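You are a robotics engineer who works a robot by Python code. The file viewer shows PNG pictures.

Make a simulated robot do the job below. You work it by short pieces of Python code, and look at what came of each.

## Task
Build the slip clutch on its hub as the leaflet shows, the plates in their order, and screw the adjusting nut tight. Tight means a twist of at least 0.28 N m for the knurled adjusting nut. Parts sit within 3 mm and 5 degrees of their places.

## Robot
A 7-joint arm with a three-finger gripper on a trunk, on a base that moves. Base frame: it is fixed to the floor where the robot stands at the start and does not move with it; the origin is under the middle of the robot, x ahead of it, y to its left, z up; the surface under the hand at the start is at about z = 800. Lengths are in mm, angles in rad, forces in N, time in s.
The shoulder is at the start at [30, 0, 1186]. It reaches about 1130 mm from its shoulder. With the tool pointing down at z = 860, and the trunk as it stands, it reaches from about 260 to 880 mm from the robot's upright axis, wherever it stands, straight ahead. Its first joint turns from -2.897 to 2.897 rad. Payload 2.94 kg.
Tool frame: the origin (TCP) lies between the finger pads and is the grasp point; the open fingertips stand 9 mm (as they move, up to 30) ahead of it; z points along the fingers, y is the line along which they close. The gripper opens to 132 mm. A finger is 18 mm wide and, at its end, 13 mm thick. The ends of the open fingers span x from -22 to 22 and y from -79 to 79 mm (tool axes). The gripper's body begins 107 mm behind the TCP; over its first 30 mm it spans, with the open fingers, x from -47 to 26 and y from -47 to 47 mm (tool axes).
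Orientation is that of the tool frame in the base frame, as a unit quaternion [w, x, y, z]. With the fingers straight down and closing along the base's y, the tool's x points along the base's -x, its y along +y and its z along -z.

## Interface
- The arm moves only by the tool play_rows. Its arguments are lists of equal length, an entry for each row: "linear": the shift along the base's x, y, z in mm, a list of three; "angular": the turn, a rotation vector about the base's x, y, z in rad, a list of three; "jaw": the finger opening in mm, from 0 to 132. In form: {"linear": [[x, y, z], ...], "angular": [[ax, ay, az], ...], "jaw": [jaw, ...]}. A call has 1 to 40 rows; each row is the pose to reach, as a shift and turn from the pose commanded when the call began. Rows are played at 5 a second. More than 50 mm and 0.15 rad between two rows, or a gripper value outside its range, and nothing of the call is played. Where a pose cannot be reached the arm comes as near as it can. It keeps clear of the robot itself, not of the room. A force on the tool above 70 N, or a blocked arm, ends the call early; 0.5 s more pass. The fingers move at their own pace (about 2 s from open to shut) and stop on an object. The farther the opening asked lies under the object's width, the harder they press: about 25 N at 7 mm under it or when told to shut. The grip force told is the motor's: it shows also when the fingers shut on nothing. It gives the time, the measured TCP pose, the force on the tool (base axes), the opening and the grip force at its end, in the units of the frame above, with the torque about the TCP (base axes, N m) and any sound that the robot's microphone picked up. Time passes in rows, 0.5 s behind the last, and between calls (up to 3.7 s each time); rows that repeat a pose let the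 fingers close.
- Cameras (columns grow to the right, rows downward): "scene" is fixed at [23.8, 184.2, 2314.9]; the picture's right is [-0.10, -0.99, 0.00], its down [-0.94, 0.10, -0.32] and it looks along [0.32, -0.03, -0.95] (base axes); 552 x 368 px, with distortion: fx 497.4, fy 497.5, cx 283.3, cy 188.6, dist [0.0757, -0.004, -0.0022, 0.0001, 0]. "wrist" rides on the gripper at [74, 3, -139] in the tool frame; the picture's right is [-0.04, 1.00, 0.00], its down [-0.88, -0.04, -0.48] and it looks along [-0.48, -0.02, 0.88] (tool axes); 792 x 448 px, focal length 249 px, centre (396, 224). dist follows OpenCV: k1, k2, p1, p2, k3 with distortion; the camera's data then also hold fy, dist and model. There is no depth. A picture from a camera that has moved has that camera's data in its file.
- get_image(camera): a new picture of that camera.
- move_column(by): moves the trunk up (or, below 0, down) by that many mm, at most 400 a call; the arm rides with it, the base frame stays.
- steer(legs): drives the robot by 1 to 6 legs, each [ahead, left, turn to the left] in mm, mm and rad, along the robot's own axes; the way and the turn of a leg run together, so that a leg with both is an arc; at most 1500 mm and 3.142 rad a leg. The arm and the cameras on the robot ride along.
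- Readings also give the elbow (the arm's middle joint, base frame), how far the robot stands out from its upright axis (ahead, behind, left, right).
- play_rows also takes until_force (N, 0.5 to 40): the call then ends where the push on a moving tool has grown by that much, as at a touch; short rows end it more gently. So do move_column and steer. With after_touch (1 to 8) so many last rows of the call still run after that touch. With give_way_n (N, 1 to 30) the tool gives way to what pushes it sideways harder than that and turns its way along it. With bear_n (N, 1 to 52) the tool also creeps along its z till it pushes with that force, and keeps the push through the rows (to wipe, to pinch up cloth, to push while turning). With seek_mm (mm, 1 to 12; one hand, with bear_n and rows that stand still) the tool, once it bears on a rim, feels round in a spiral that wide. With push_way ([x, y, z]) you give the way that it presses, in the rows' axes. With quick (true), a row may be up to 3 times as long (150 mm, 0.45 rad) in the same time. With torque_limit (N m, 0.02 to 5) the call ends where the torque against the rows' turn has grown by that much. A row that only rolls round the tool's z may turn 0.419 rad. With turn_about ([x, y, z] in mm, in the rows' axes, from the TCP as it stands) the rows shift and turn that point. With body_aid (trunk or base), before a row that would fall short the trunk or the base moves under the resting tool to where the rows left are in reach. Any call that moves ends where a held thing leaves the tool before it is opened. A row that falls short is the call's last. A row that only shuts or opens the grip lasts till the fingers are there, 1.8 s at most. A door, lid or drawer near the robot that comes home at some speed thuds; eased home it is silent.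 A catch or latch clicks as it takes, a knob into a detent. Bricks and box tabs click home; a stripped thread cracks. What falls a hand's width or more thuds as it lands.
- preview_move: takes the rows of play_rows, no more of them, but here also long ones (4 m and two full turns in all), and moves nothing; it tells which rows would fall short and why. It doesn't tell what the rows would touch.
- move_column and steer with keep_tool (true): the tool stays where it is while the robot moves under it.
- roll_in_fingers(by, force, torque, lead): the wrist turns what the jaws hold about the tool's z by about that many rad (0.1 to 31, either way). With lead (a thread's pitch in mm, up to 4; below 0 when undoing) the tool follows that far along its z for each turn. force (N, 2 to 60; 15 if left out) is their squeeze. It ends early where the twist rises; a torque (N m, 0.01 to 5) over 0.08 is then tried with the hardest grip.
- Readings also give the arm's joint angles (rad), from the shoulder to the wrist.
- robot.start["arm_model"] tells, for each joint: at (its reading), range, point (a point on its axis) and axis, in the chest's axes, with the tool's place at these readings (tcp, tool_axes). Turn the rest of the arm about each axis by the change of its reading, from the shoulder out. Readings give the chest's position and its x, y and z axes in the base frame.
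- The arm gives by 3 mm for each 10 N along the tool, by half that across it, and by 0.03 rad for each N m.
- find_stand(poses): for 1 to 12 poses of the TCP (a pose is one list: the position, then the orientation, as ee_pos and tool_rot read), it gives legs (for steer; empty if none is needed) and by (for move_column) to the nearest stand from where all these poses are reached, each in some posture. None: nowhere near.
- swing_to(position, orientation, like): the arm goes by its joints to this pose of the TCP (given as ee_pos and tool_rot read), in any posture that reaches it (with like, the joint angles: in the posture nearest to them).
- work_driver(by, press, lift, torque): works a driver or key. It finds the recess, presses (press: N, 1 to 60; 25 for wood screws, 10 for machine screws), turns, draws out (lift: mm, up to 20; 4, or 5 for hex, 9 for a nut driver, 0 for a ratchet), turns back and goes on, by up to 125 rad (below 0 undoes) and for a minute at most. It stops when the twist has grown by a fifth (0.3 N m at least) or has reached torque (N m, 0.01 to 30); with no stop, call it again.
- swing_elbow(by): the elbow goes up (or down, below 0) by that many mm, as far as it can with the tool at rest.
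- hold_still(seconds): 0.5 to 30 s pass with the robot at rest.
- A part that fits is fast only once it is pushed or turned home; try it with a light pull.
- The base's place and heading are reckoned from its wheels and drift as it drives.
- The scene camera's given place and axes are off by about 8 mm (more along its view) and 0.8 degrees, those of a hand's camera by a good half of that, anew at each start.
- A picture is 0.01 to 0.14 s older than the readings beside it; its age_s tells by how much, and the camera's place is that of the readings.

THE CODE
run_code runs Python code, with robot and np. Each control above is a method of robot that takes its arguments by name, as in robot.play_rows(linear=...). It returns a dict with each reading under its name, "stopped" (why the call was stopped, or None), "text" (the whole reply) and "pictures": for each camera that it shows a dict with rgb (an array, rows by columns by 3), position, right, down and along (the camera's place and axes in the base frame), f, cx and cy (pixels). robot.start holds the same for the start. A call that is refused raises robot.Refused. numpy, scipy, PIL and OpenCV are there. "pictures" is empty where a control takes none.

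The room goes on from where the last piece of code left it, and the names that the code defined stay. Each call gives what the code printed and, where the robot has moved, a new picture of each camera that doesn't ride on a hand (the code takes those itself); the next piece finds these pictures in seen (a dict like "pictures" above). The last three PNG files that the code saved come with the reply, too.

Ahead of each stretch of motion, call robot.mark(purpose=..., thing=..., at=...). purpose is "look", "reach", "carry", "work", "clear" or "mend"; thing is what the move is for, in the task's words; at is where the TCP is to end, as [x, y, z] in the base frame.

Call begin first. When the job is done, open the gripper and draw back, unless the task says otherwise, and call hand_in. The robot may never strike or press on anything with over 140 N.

Request:
begin()

```text
The code runs in /workdir/runs/start0.
clock: 0.0
ee_pos: [424.7, 175.9, 1209.8]
tool_rot: [-0.001, 0.0, 1.0, -0.001]
contact_force: [-0.5, -0.2, -0.1]
wrist_torque: [0.02, -0.02, 0.0]
gripper_width: 131.9
grip_force: 0.0
joint angles: [-0.417, -0.127, 0.248, 1.908, 0.0, 1.112, 0.417]
elbow: [65.2, 13.2, 1625.7]
trunk travel left (down, up): [-250.0, 290.0]
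robot x, y, heading: [2.3, -0.6, -0.002]
stands out: [485.0, 270.0, 274.0, 270.0]
chest position: [4.0, 2.3, 1185.4]
chest axes: [[1.0, 0.0, -0.0027], [0.0, 1.0, -0.0019], [0.0027, 0.0019, 1.0]]
at 0 s; pictures: scene
```

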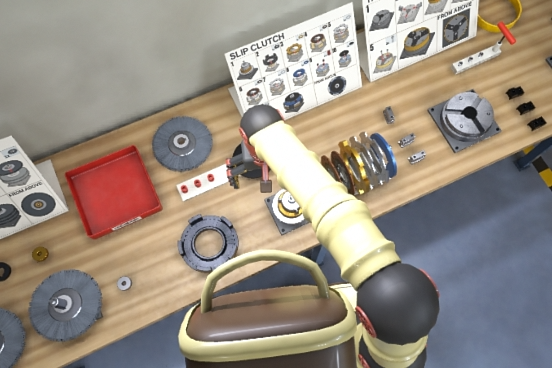

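```python
from PIL import Image
import cv2, json
print(robot.start.keys())
print(robot.start['arm_model'])
r=robot.get_image(camera='wrist')
w=r['pictures']['wrist']
print({k:v for k,v in w.items() if k!='rgb'})
Image.fromarray(w['rgb']).resize((1584,896),Image.LANCZOS).save('w0.png')
r=robot.get_image(camera='scene')
s=r['pictures']['scene']
print({k:v for k,v in s.items() if k!='rgb'})
Image.fromarray(s['rgb']).resize((1656,1104),Image.LANCZOS).save('s0.png')
```

```text
dict_keys(['stopped', 'text', 'clock', 'ee_pos', 'tool_rot', 'contact_force', 'wrist_torque', 'gripper_width', 'grip_force', 'joint angles', 'elbow', 'trunk travel left (down, up)', 'robot x, y, heading', 'stands out', 'chest position', 'chest axes', 'pictures', 'arm_model'])
{'at': [-0.41783, -0.12793, 0.24801, 1.90782, 0.0, 1.11212, 0.41783], 'range': [[-2.86234, 2.86234], [-1.46608, 2.05949], [-0.45379, 1.65806], [0.03491, 2.56563], [-2.86234, 2.86234], [-2.00713, 2.00713], [-3.00197, 3.00197]], 'point': [[27.3, -1.9, -176.9], [26.8, -2.3, 1.1], [0.1, -14.3, 222.8], [61.7, 12.9, 440.1], [186.9, 68.5, 419.5], [417.4, 171.0, 296.5], [417.7, 171.2, 226.5]], 'axis': [[0.0027, 0.0019, -1.0], [-0.4058, 0.9139, 0.0007], [-0.4058, 0.9139, 0.0007], [-0.4058, 0.9139, 0.0007], [0.8214, 0.365, -0.4383], [-0.4058, 0.914, 0.0007], [0.0043, 0.0027, -1.0]], 'slides': [False, False, False, False, False, False, False], 'tcp': [418.6, 171.7, 28.5], 'tool_axes': [[-1.0, 0.0, -0.0043], [0.0, 1.0, 0.0027], [0.0043, 0.0027, -1.0]]}
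{'position': array([ 351.1,  179.6, 1349.4]), 'right': array([4.250e-02, 9.991e-01, 1.000e-04]), 'down': array([ 0.8792, -0.0375,  0.4749]), 'along': array([ 0.4746, -0.0201, -0.88  ]), 'f': 249.3, 'cx': 396.0, 'cy': 224.0, 'age_s': 0.018}
{'position': array([  23.8,  184.2, 2314.9]), 'right': array([-0.1028, -0.9947,  0.    ]), 'down': array([-0.9411,  0.0973, -0.3238]), 'along': array([ 0.3221, -0.0333, -0.9461]), 'f': 497.4, 'cx': 283.3, 'cy': 188.6, 'fy': 497.5, 'dist': array([ 0.0757, -0.004 , -0.0022,  0.0001,  0.    ]), 'model': 'radial', 'age_s': 0.062}
at 0 s; pictures: w0.png, s0.png
```

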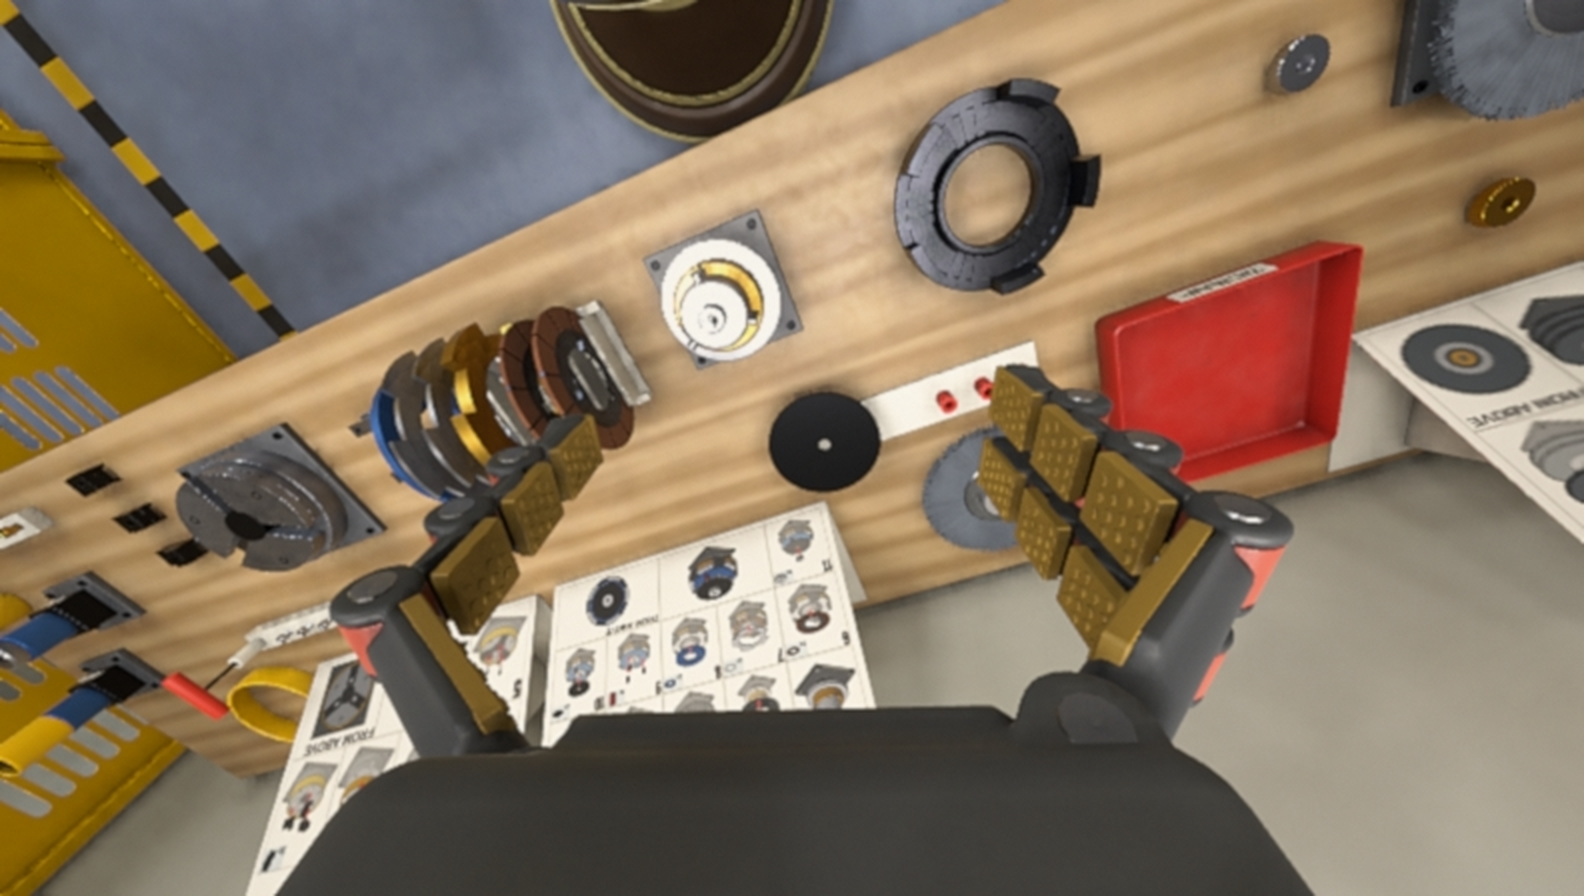

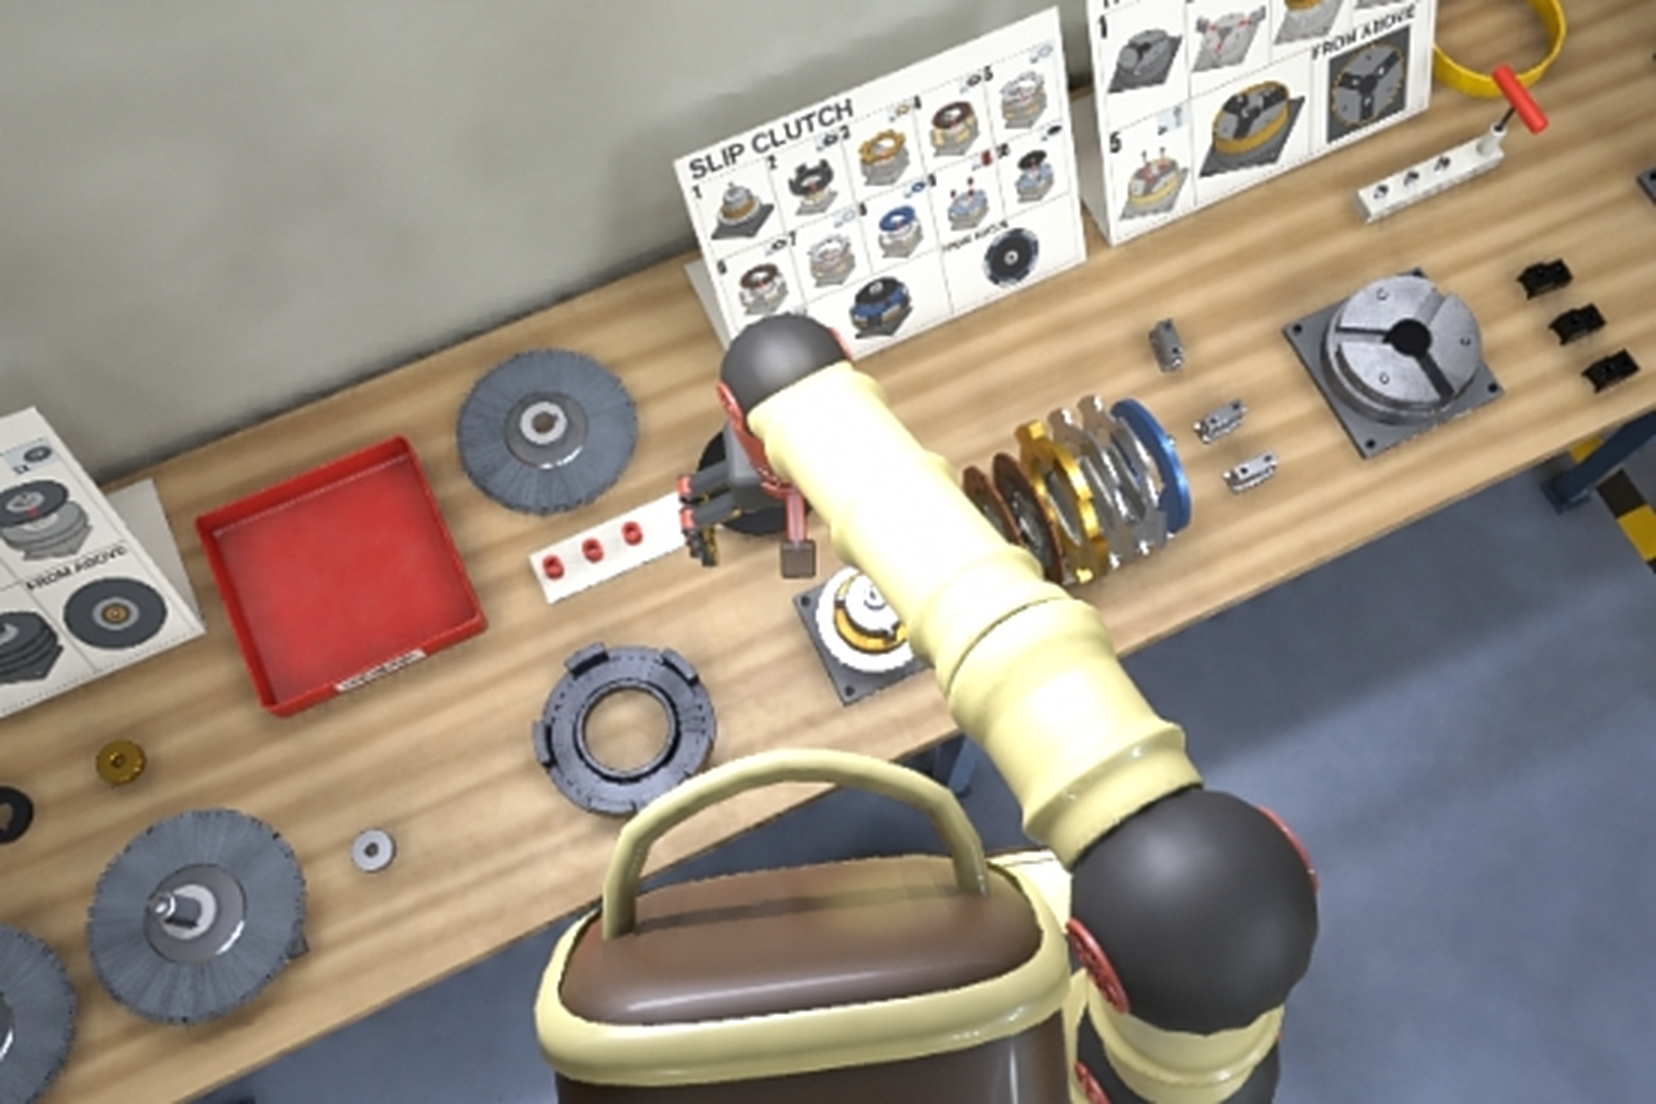

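```python
from scipy.spatial.transform import Rotation as Rot
np.set_printoptions(precision=3,suppress=True)
W0=w; S0=s
def ray(c,u,v):
    if 'dist' in c:
        K=np.array([[c['f'],0,c['cx']],[0,c.get('fy',c['f']),c['cy']],[0,0,1]])
        p=cv2.undistortPoints(np.array([[[u,v]]],float),K,np.array(c['dist'],float))[0,0]
    else: p=[(u-c['cx'])/c['f'],(v-c['cy'])/c['f']]
    d=p[0]*c['right']+p[1]*c['down']+c['along']
    return d/np.linalg.norm(d)
def onz(c,u,v,z):
    d=ray(c,u,v); return c['position']+d*(z-c['position'][2])/d[2]
def proj(c,P):
    P=np.atleast_2d(P).astype(float)-c['position']
    M=np.array([c['right'],c['down'],c['along']]).T
    q=P@np.linalg.inv(M).T
    x=q[:,0]/q[:,2];y=q[:,1]/q[:,2]
    if 'dist' in c:
        k1,k2,p1,p2,k3=c['dist'];r2=x*x+y*y;f=1+k1*r2+k2*r2*r2+k3*r2**3
        x,y=x*f+2*p1*x*y+p2*(r2+2*x*x),y*f+p1*(r2+2*y*y)+2*p2*x*y
    return np.stack([x*c['f']+c['cx'],y*c.get('fy',c['f'])+c['cy']],1)
def tri(obs):
    A=np.zeros((3,3));b=np.zeros(3)
    for c,u,v in obs:
        d=ray(c,u,v);M=np.eye(3)-np.outer(d,d);A+=M;b+=M@c['position']
    P=np.linalg.solve(A,b)
    return P,[np.round(proj(c,P)[0]-[u,v],1) for c,u,v in obs]
def crop(c,x0,y0,x1,y1,k,name,rot=0):
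    im=Image.fromarray(c['rgb']).crop((x0,y0,x1,y1)).resize(((x1-x0)*k,(y1-y0)*k),Image.BICUBIC)
    if rot: im=im.rotate(rot,expand=True)
    im.save(name)
crop(S0,215,0,375,130,9,'a.png')
crop(W0,160,90,420,260,6,'b.png')
crop(W0,260,240,450,370,8,'c.png',180)
for n,(u,v) in dict(hub=(360,145),basket=(494,96),nut=(412,220),rack=(260,200),spr=(473,201)).items(): print(n,onz(W0,u,v,810))
for n,(u,v) in dict(hub=(290,207),basket=(209,243),spr=(210,178),l1=(225,53),l2=(352,3),l3=(361,87)).items(): print(n,onz(S0,u,v,810))
```

```text
hub [450.477  99.781 810.   ]
basket [370.248 367.705 810.   ]
nut [632.598 206.718 810.   ]
rack [ 564.801 -147.572  810.   ]
spr [588.523 350.069 810.   ]
hub [472.884 116.501 810.   ]
basket [383.612 376.796 810.   ]
spr [596.123 362.002 810.   ]
l1 [1055.191  282.544  810.   ]
l2 [1214.443 -188.256  810.   ]
l3 [ 873.466 -170.513  810.   ]
at 0 s; pictures: a.png, b.png, c.png
```

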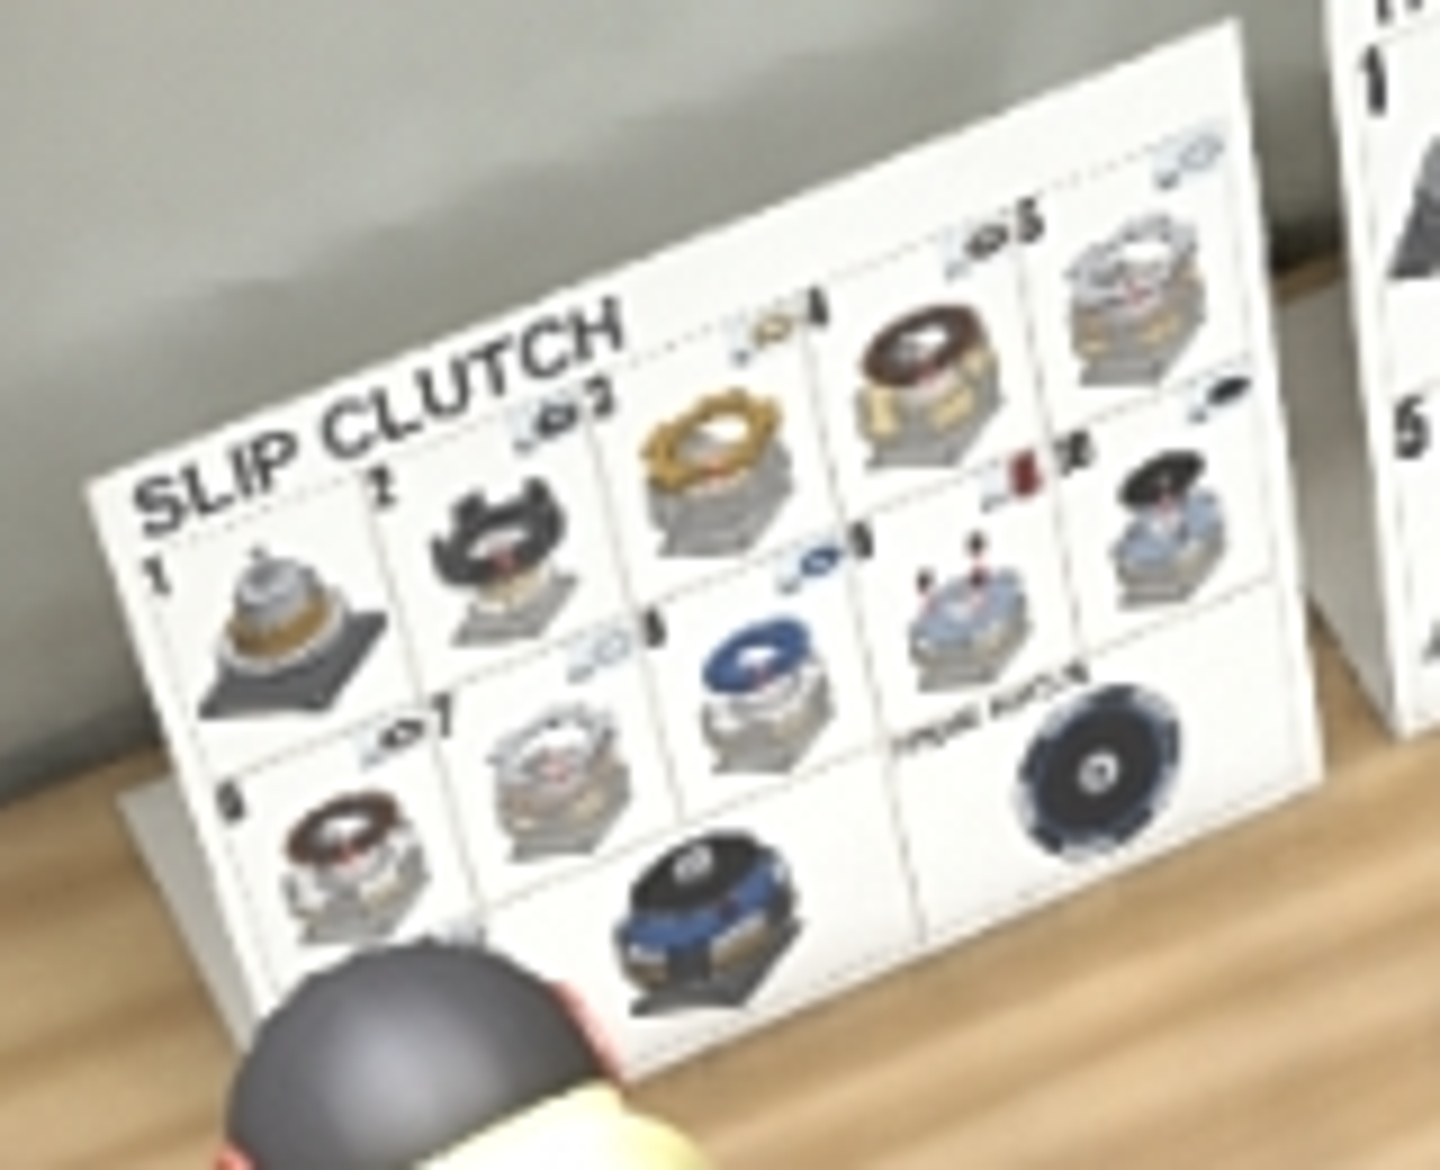

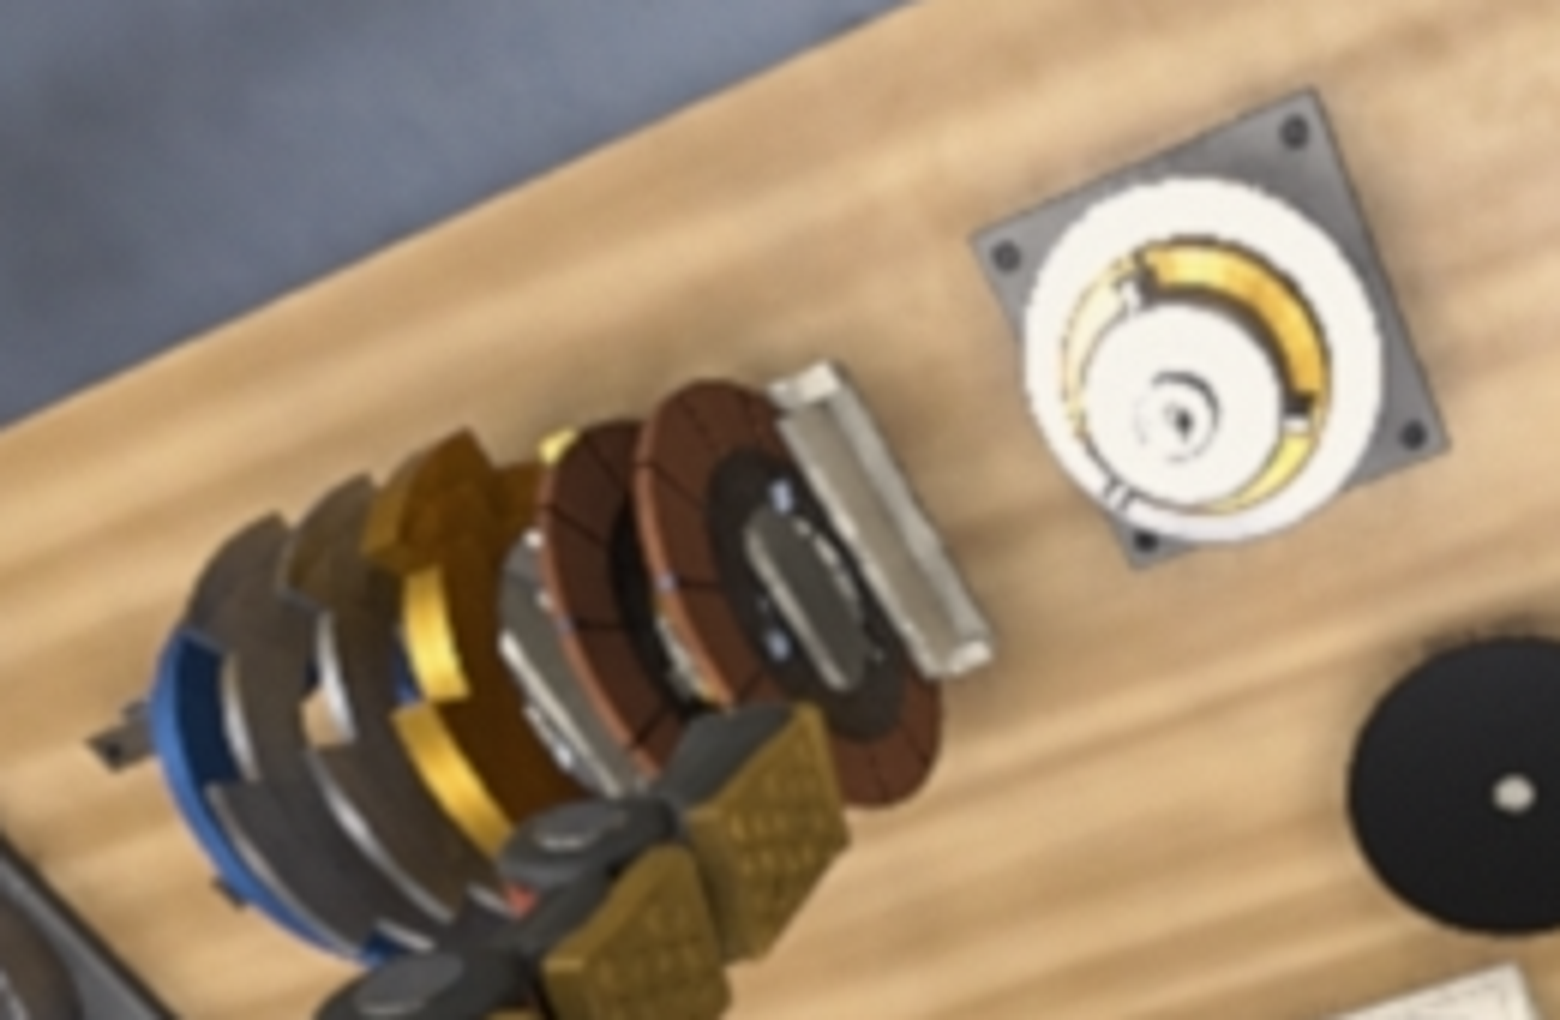

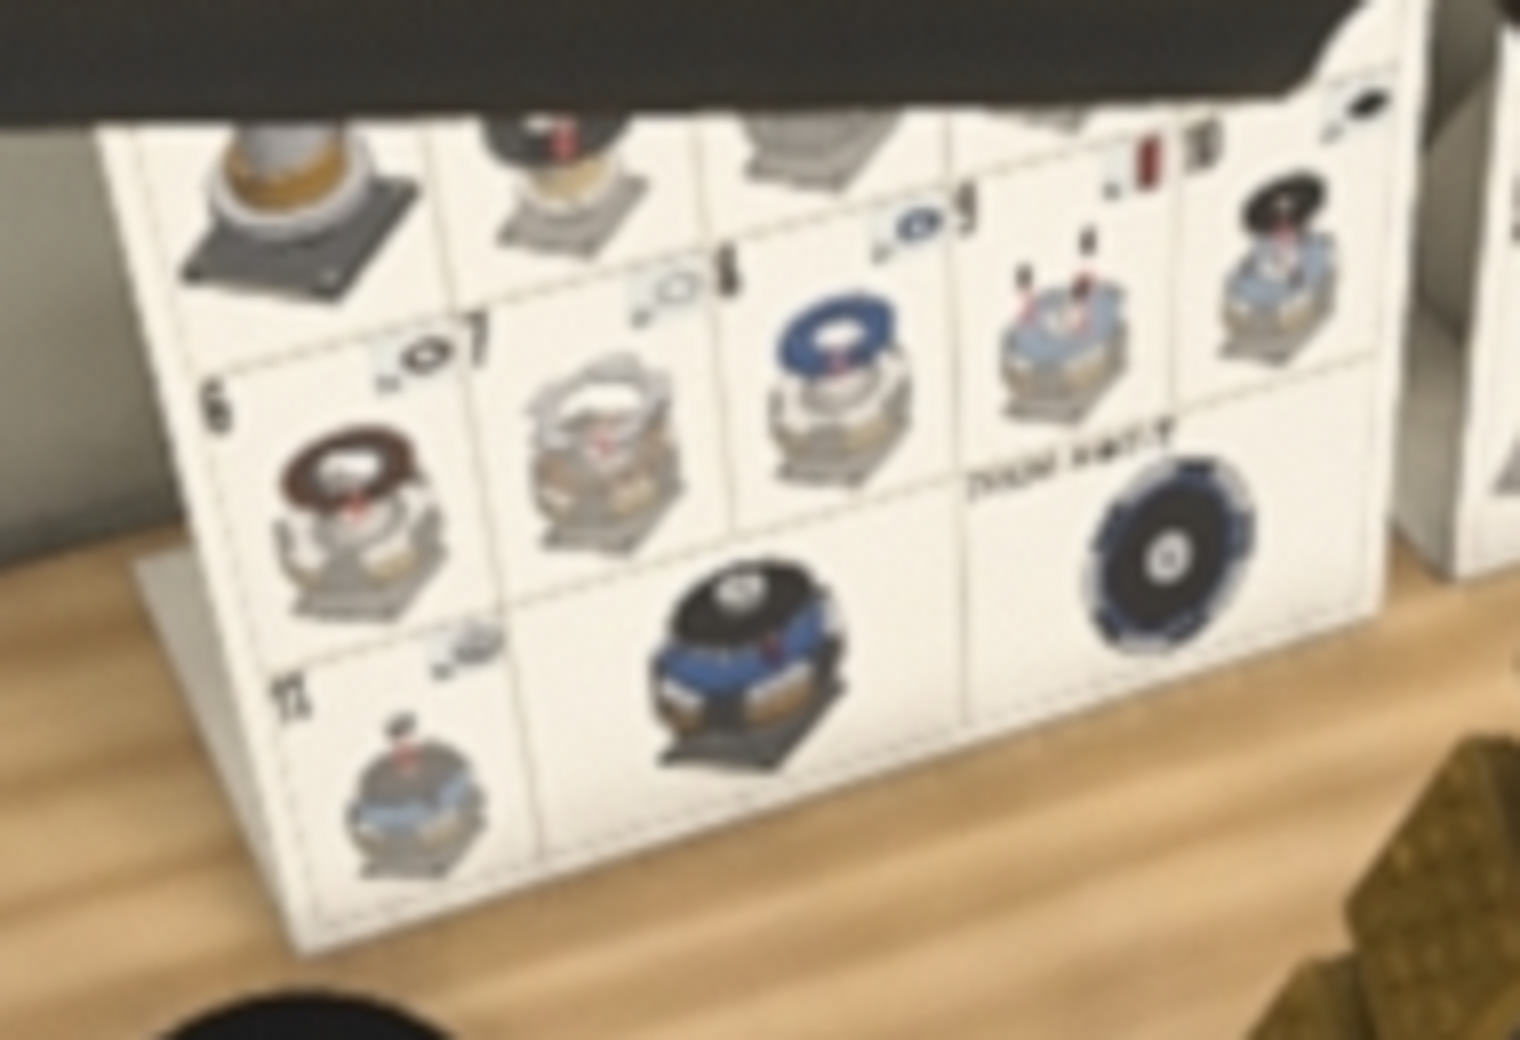

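```python
def sa(x,y): return (S0,215+x/9-.5,y/9-.5)
def wc(x,y): return (W0,450-x/8-.5,370-y/8-.5)
print('leaf BR',tri([sa(1322,778),wc(1380,612)]))
print('leaf above',tri([sa(1097,773),wc(1167,558)]))
print('leaf 6',tri([sa(345,830),wc(347,470)]))
print('leaf 10',tri([sa(1162,478),wc(1283,203)]))
print('stand corner',tri([sa(118,798),wc(133,568)]))
def s3(x,y): return (S0,x/3-.5,y/3-.5)
def w2(x,y): return (W0,x/2-.5,y/2-.5)
print('hub hole',tri([s3(849,689),w2(751,224)]))
print('hub hole2',tri([s3(806,601),w2(791,325)]))
print('hub top',tri([s3(872,594),w2(714,320)]))
print('nut',tri([s3(372,850),w2(1304,63)]))
print('basket',tri([s3(628,730),w2(987,193)]))
print('spring',tri([s3(631,531),w2(947,404)]))
print('tray',tri([s3(276,714),w2(1360,248)]))
print('brassnut',tri([s3(120,762),w2(1510,204)]))
crop(S0,160,130,420,290,6,'a.png')
crop(W0,370,20,700,260,5,'b.png')
```

```text
leaf BR (array([ 864.502, -178.948,  812.282]), [array([2.6, 2.8]), array([3.1, 3.2])])
leaf above (array([860.448, -89.756, 843.48 ]), [array([2.7, 2.1]), array([3.2, 2.6])])
leaf 6 (array([840.882, 191.045, 901.945]), [array([ 2.1, -0.2]), array([ 2.7, -0.1])])
leaf 10 (array([ 926.643, -113.295,  930.651]), [array([2.9, 1.9]), array([3.6, 2.3])])
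stand corner (array([954.127, 280.792, 749.016]), [array([ 1.8, -0.6]), array([ 2. , -0.5])])
hub hole (array([380.329, 147.013, 906.268]), [array([ 0.9, -0.4]), array([ 1.7, -0.6])])
hub hole2 (array([ 422.285,  179.27 , 1068.01 ]), [array([ 1.4, -0.5]), array([ 3.4, -1. ])])
hub top (array([ 428.845,  125.154, 1036.868]), [array([-0.5,  1.1]), array([-1.2,  2.3])])
nut (array([285.088, 632.4  , 807.525]), [array([1.1, 1.6]), array([1.3, 3.1])])
basket (array([376.218, 370.508, 815.33 ]), [array([2.1, 1.9]), array([3. , 3.5])])
spring (array([623.751, 371.147, 741.836]), [array([-0.2,  1.1]), array([-0.4,  1.3])])
tray (array([431.802, 722.299, 835.342]), [array([-0., -0.]), array([-0. , -0.1])])
brassnut (array([404.372, 884.288, 803.936]), [array([0.2, 0.8]), array([-0. ,  1.4])])
at 0 s; pictures: a.png, b.png
```

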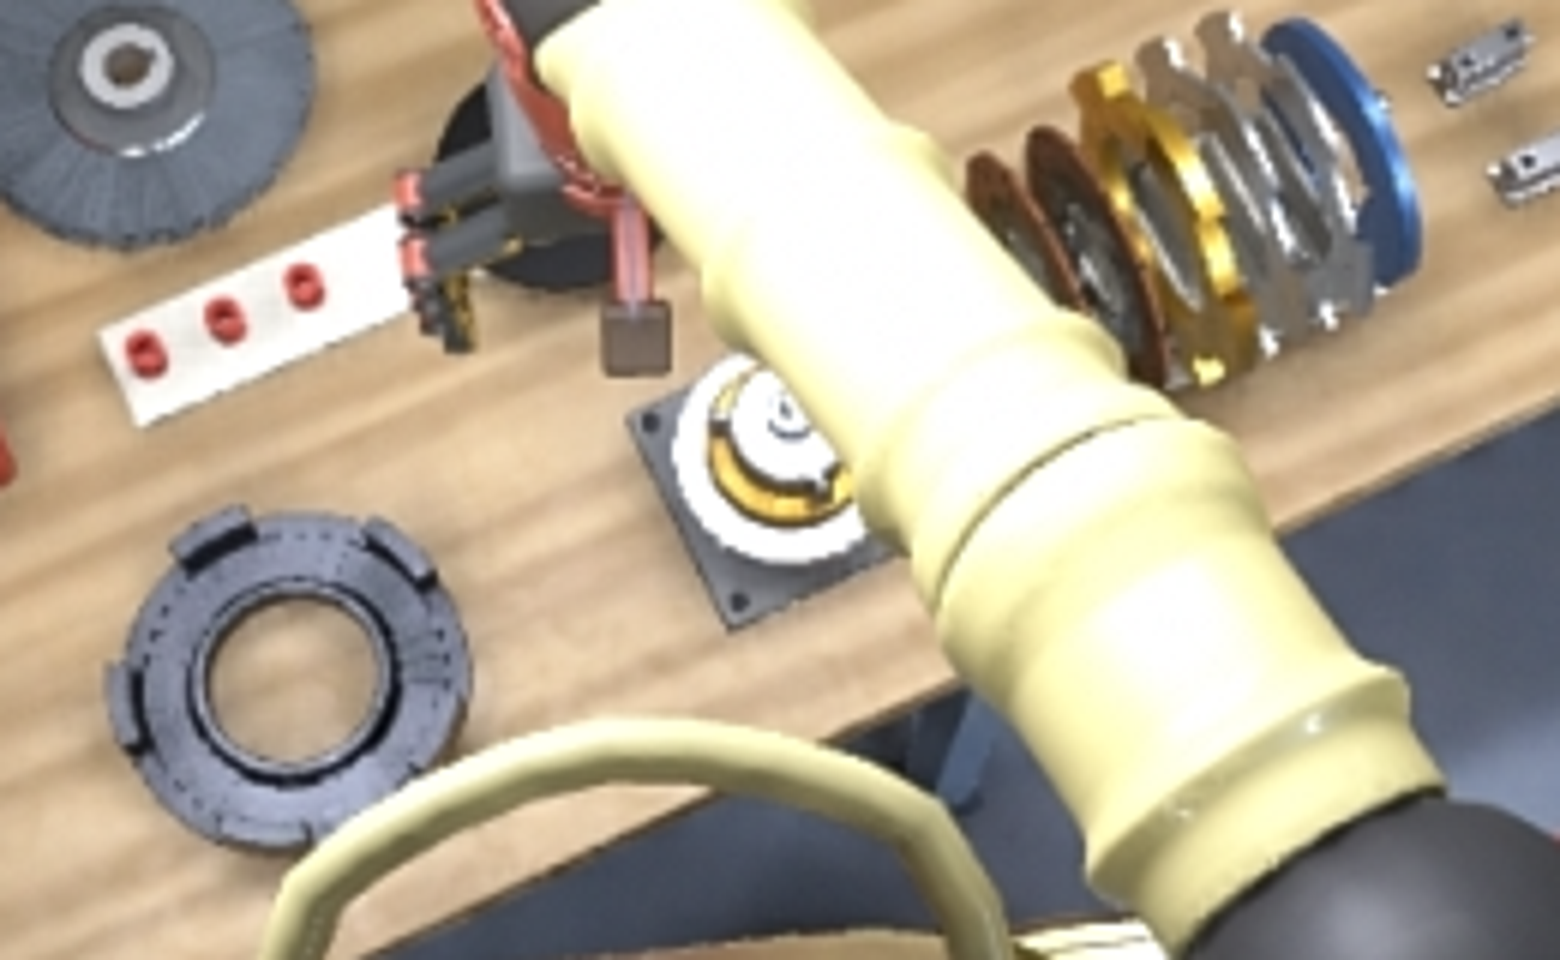

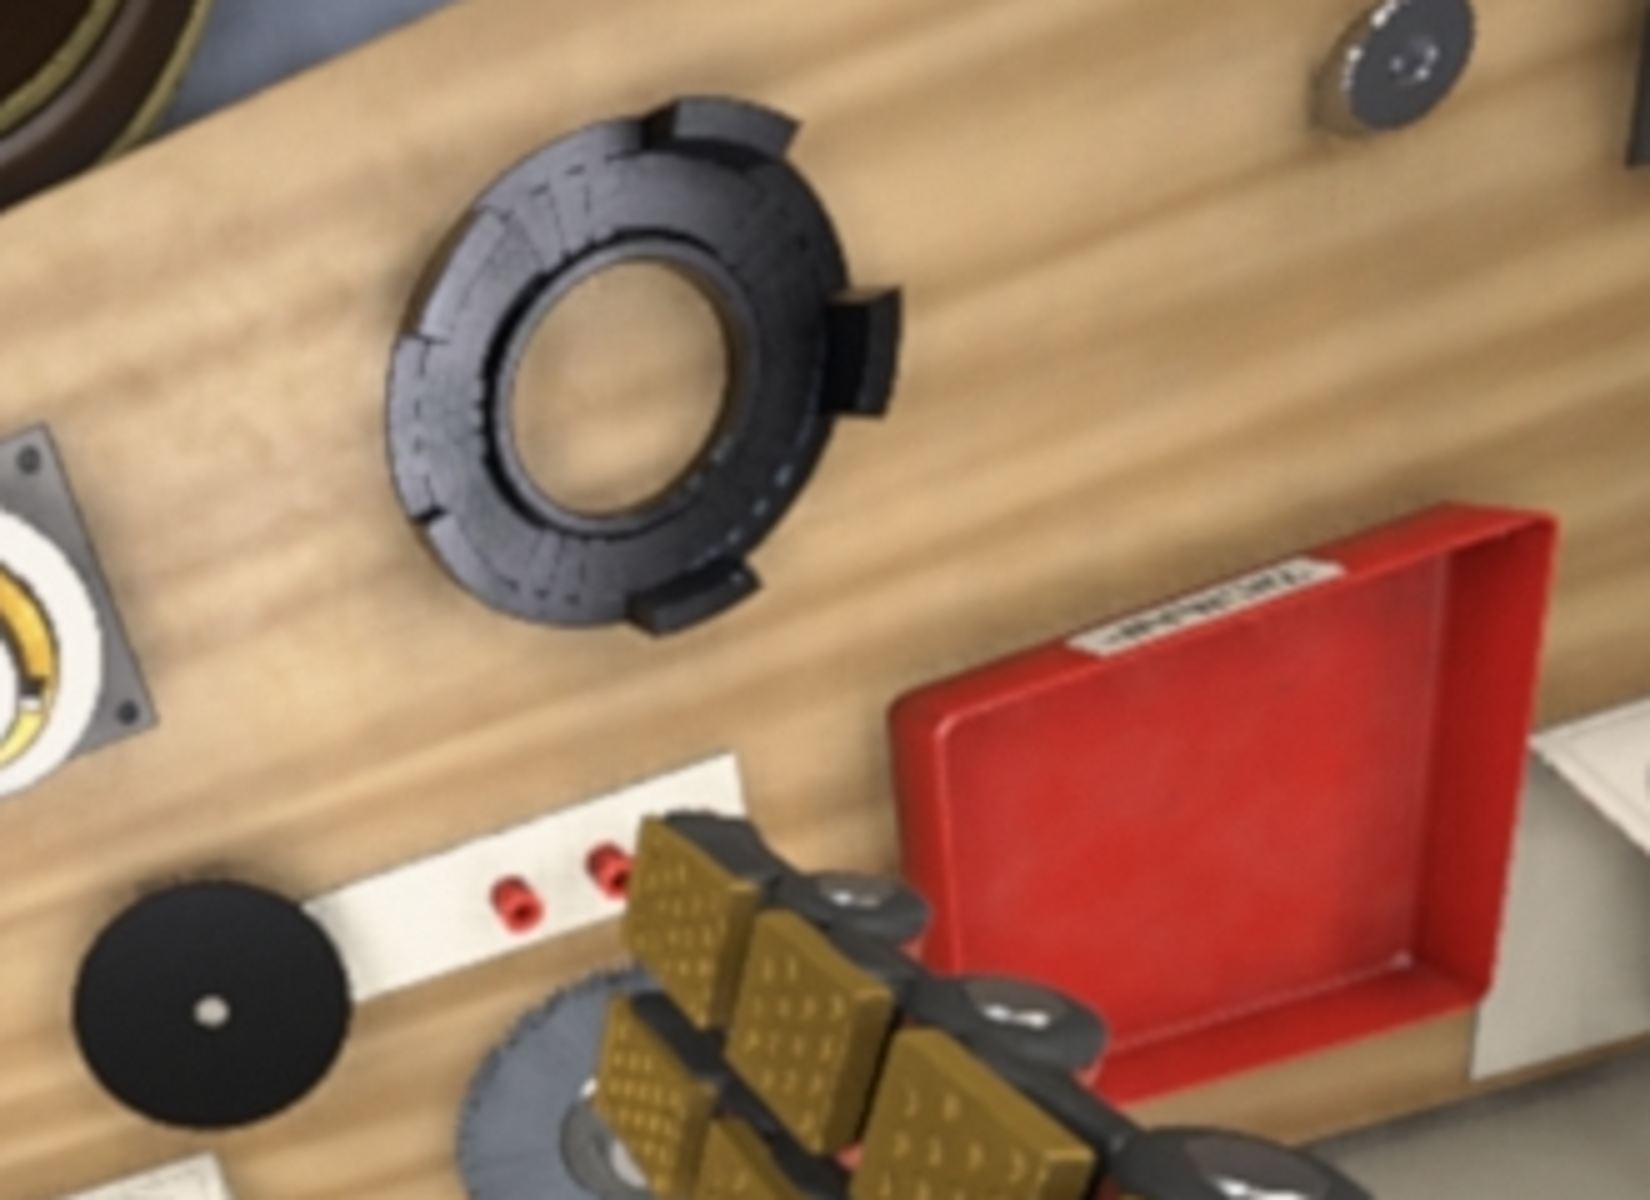

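```python
from scipy.spatial.transform import Slerp
import pickle
def q2R(q): return Rot.from_quat([q[1],q[2],q[3],q[0]]).as_matrix()
def R2q(R):
    q=Rot.from_matrix(R).as_quat(); return [q[3],q[0],q[1],q[2]]
def Rz(a): return Rot.from_euler('z',a,degrees=True).as_matrix()
def Ry(a): return Rot.from_euler('y',a,degrees=True).as_matrix()
def Rx(a): return Rot.from_euler('x',a,degrees=True).as_matrix()
RD=np.diag([-1.,1,-1])
class St: pass
st=St(); st.r=robot.start; st.jaw=132.
def upd(r):
    st.r=r; st.p=np.array(r['ee_pos'],float); st.R=q2R(r['tool_rot']); return r
upd(robot.start)
def show(r):
    print('t',r['clock'],'stop',r['stopped'],'p',r['ee_pos'],'q',r['tool_rot'],'F',r['contact_force'],'T',r['wrist_torque'],'w',r['gripper_width'],r['grip_force'],'J',r['joint angles'])
    known=set(robot.start.keys())
    ex={k:v for k,v in r.items() if k not in known}
    if ex: print('   ',ex)
def path(wps,v=36,wv=0.12,ease=True,p0=None,R0=None,j0=None,minn=2):
    # wps: list of (p,R,jaw); rounded, eased path -> rows
    p0=st.p if p0 is None else p0; R0=st.R if R0 is None else R0; j0=st.jaw if j0 is None else j0
    P=[p0];Rs=[R0];J=[j0]
    for p,R,j in wps:
        P.append(np.array(p,float));Rs.append(Rs[-1] if R is None else R);J.append(J[-1] if j is None else j)
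    T=[0]
    for i in range(1,len(P)):
        a=Rot.from_matrix(Rs[i]@Rs[i-1].T).magnitude()
        T.append(T[-1]+max(np.linalg.norm(P[i]-P[i-1])/v,a/wv,1e-3))
    T=np.array(T);L=T[-1]
    if ease:
        n=max(minn,int(np.ceil(L+1.5)))
        sp=np.minimum(1,np.minimum((np.arange(n)+1)/2.5,(n-np.arange(n))/2.5))
        while sp.sum()<L:
            n+=1; sp=np.minimum(1,np.minimum((np.arange(n)+1)/2.5,(n-np.arange(n))/2.5))
        ts=np.cumsum(sp)/sp.sum()*L
    else:
        n=max(1,int(np.ceil(L))); ts=np.arange(1,n+1)/n*L
    ts=np.minimum(ts,L)
    sl=Slerp(T,Rot.from_matrix(np.array(Rs)));P=np.array(P)
    lin=[[float(np.interp(t,T,P[:,k])-p0[k]) for k in range(3)] for t in ts]
    ang=[(sl(t)*Rot.from_matrix(R0).inv()).as_rotvec().tolist() for t in ts]
    jaw=[float(np.interp(t,T,J)) for t in ts]
    return dict(linear=lin,angular=ang,jaw=jaw)
def go(wps,v=36,wv=0.12,ease=True,**kw):
    rows=path(wps,v,wv,ease)
    assert len(rows['jaw'])<=40,len(rows['jaw'])
    r=robot.play_rows(**rows,**kw); st.jaw=rows['jaw'][-1]; upd(r); show(r); return r
def prev(wps,v=36,wv=0.12):
    r=robot.preview_move(**path(wps,v,wv)); print(r['text'])
PIC={}
def snap(name,k=2,save=True):
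    r=robot.get_image(camera='wrist'); c=dict(r['pictures']['wrist'])
    c['p']=st.p.copy(); c['R']=st.R.copy(); PIC[name]=c
    pickle.dump(PIC,open('pics.pkl','wb'))
    if save: Image.fromarray(c['rgb']).resize((792*k,448*k),Image.BICUBIC).save(name+'.png')
    return c
W0=dict(W0);W0['p']=st.p.copy();W0['R']=st.R.copy();PIC['w0']=W0
CAMO=np.array([74,3,-139.])
R1=Rz(14)@Ry(-8)@RD; p1=np.array([480,10,1190])-R1@CAMO
R2=Rz(14)@Ry(-40)@RD; p2=np.array([620,0,1110])-R2@CAMO
print(p1,p2)
prev([(p1,R1,None),(p2,R2,None)])
robot.mark(purpose='look',thing='leaflet',at=p2.tolist())
go([(p1,R1,None)]); snap('w1')
go([(p2,R2,None)]); snap('w2')
```

```text
[ 570.599   29.497 1062.652] [ 762.423   32.418 1051.086]
every row is in reach
t 3.0 stop None p [570.3, 29.2, 1064.5] q [0.068, -0.123, 0.99, 0.009] F [-0.3, -0.2, -0.3] T [0.0, 0.01, 0.02] w 131.9 0.0 J [-0.037, 0.11, 0.396, 1.817, 0.049, 0.681, -0.246]
    {"joints allow a turn about the tool's z of": [3.142, -2.618]}
t 4.9 stop None p [762.5, 31.8, 1050.9] q [0.339, -0.112, 0.933, 0.04] F [0.4, 1.4, 0.1] T [-0.01, -0.01, -0.01] w 131.9 0.0 J [0.019, 0.12, 0.794, 1.412, 0.922, 0.209, -1.11]
    {"joints allow a turn about the tool's z of": [4.712, -2.443]}
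at 5 s; pictures: scene, w1.png, w2.png
```

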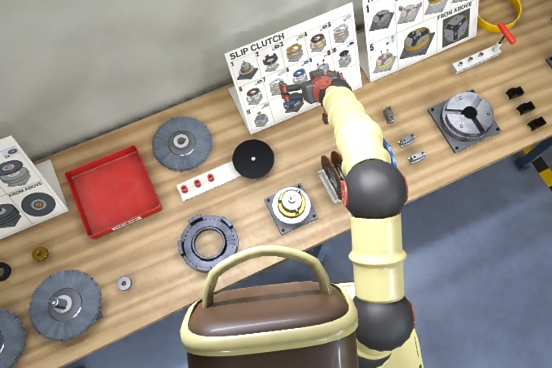

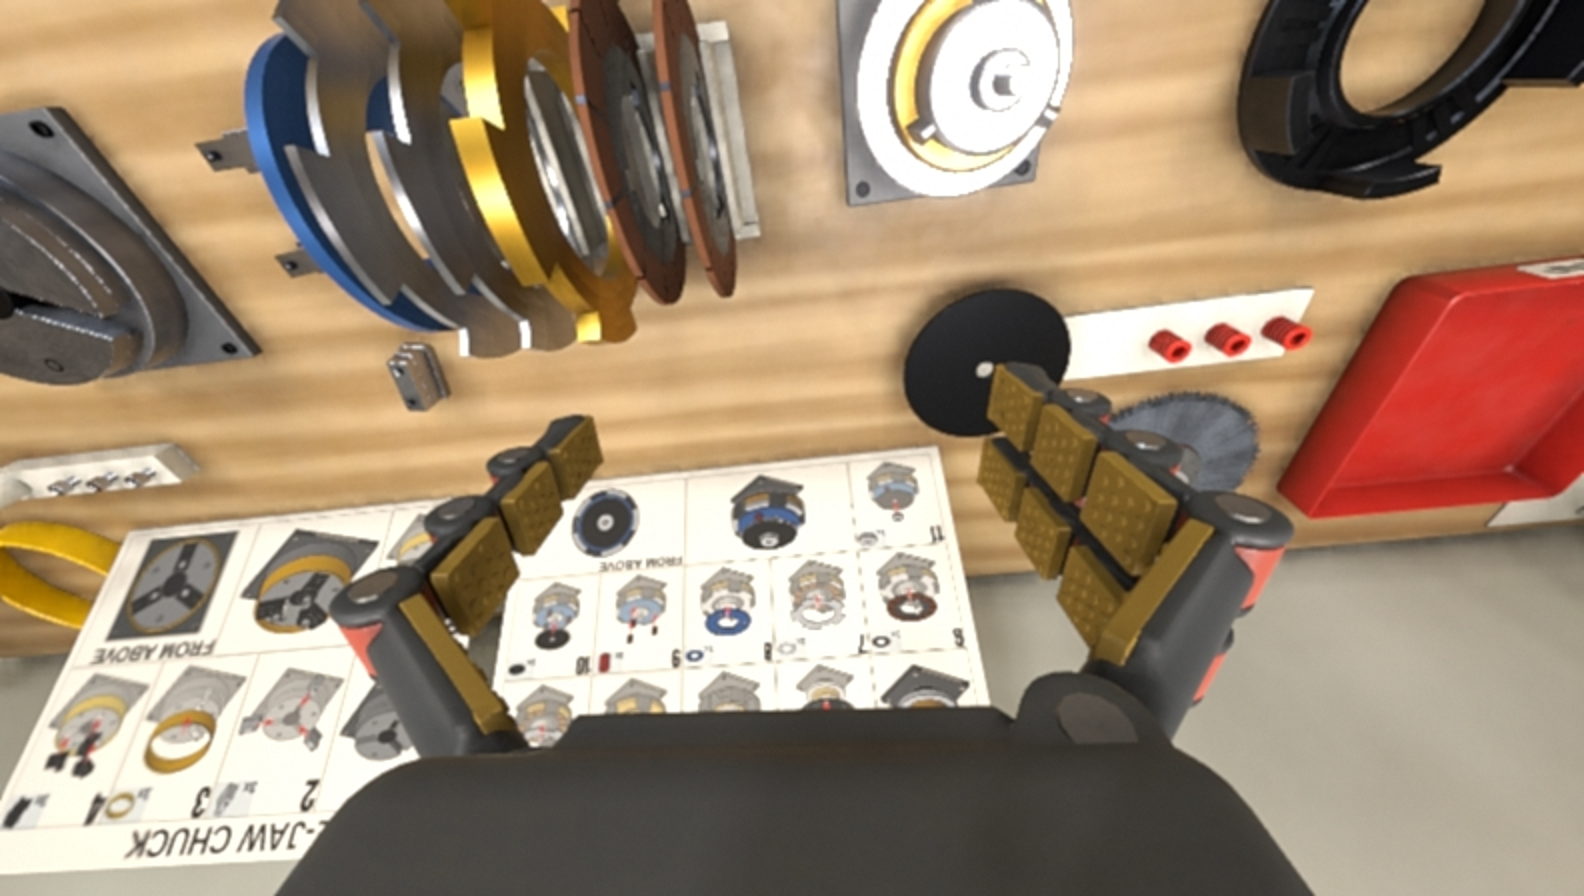

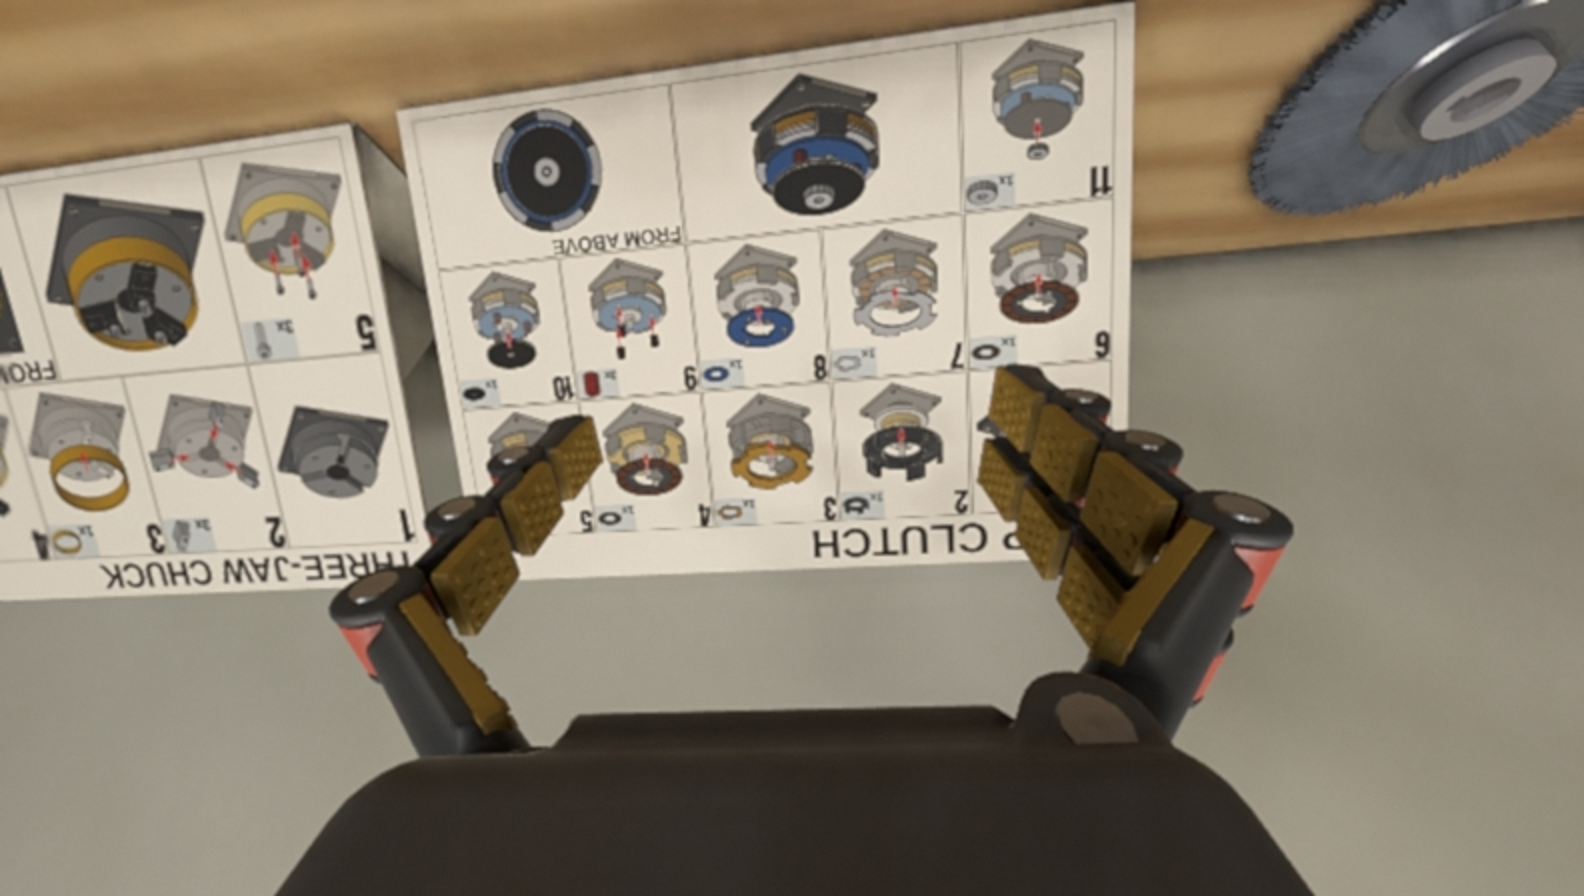

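```python
def snapavg(name,n=6,k=2,save=False):
    c=snap(name,k,False); acc=c['rgb'].astype(float)
    for i in range(n-1): acc+=robot.get_image(camera='wrist')['pictures']['wrist']['rgb']
    c['rgb']=np.clip(acc/n+.5,0,255).astype(np.uint8); pickle.dump(PIC,open('pics.pkl','wb'))
    if save: Image.fromarray(c['rgb']).resize((792*k,448*k),Image.BICUBIC).save(name+'.png')
    return c
c=snapavg('w2')
S1=seen['scene']
crop(c,230,0,570,135,5,'a.png',180)
crop(c,220,100,570,270,5,'b.png',180)
crop(S1,165,130,400,280,7,'c.png')
```

```text
at 5 s; pictures: a.png, b.png, c.png
```

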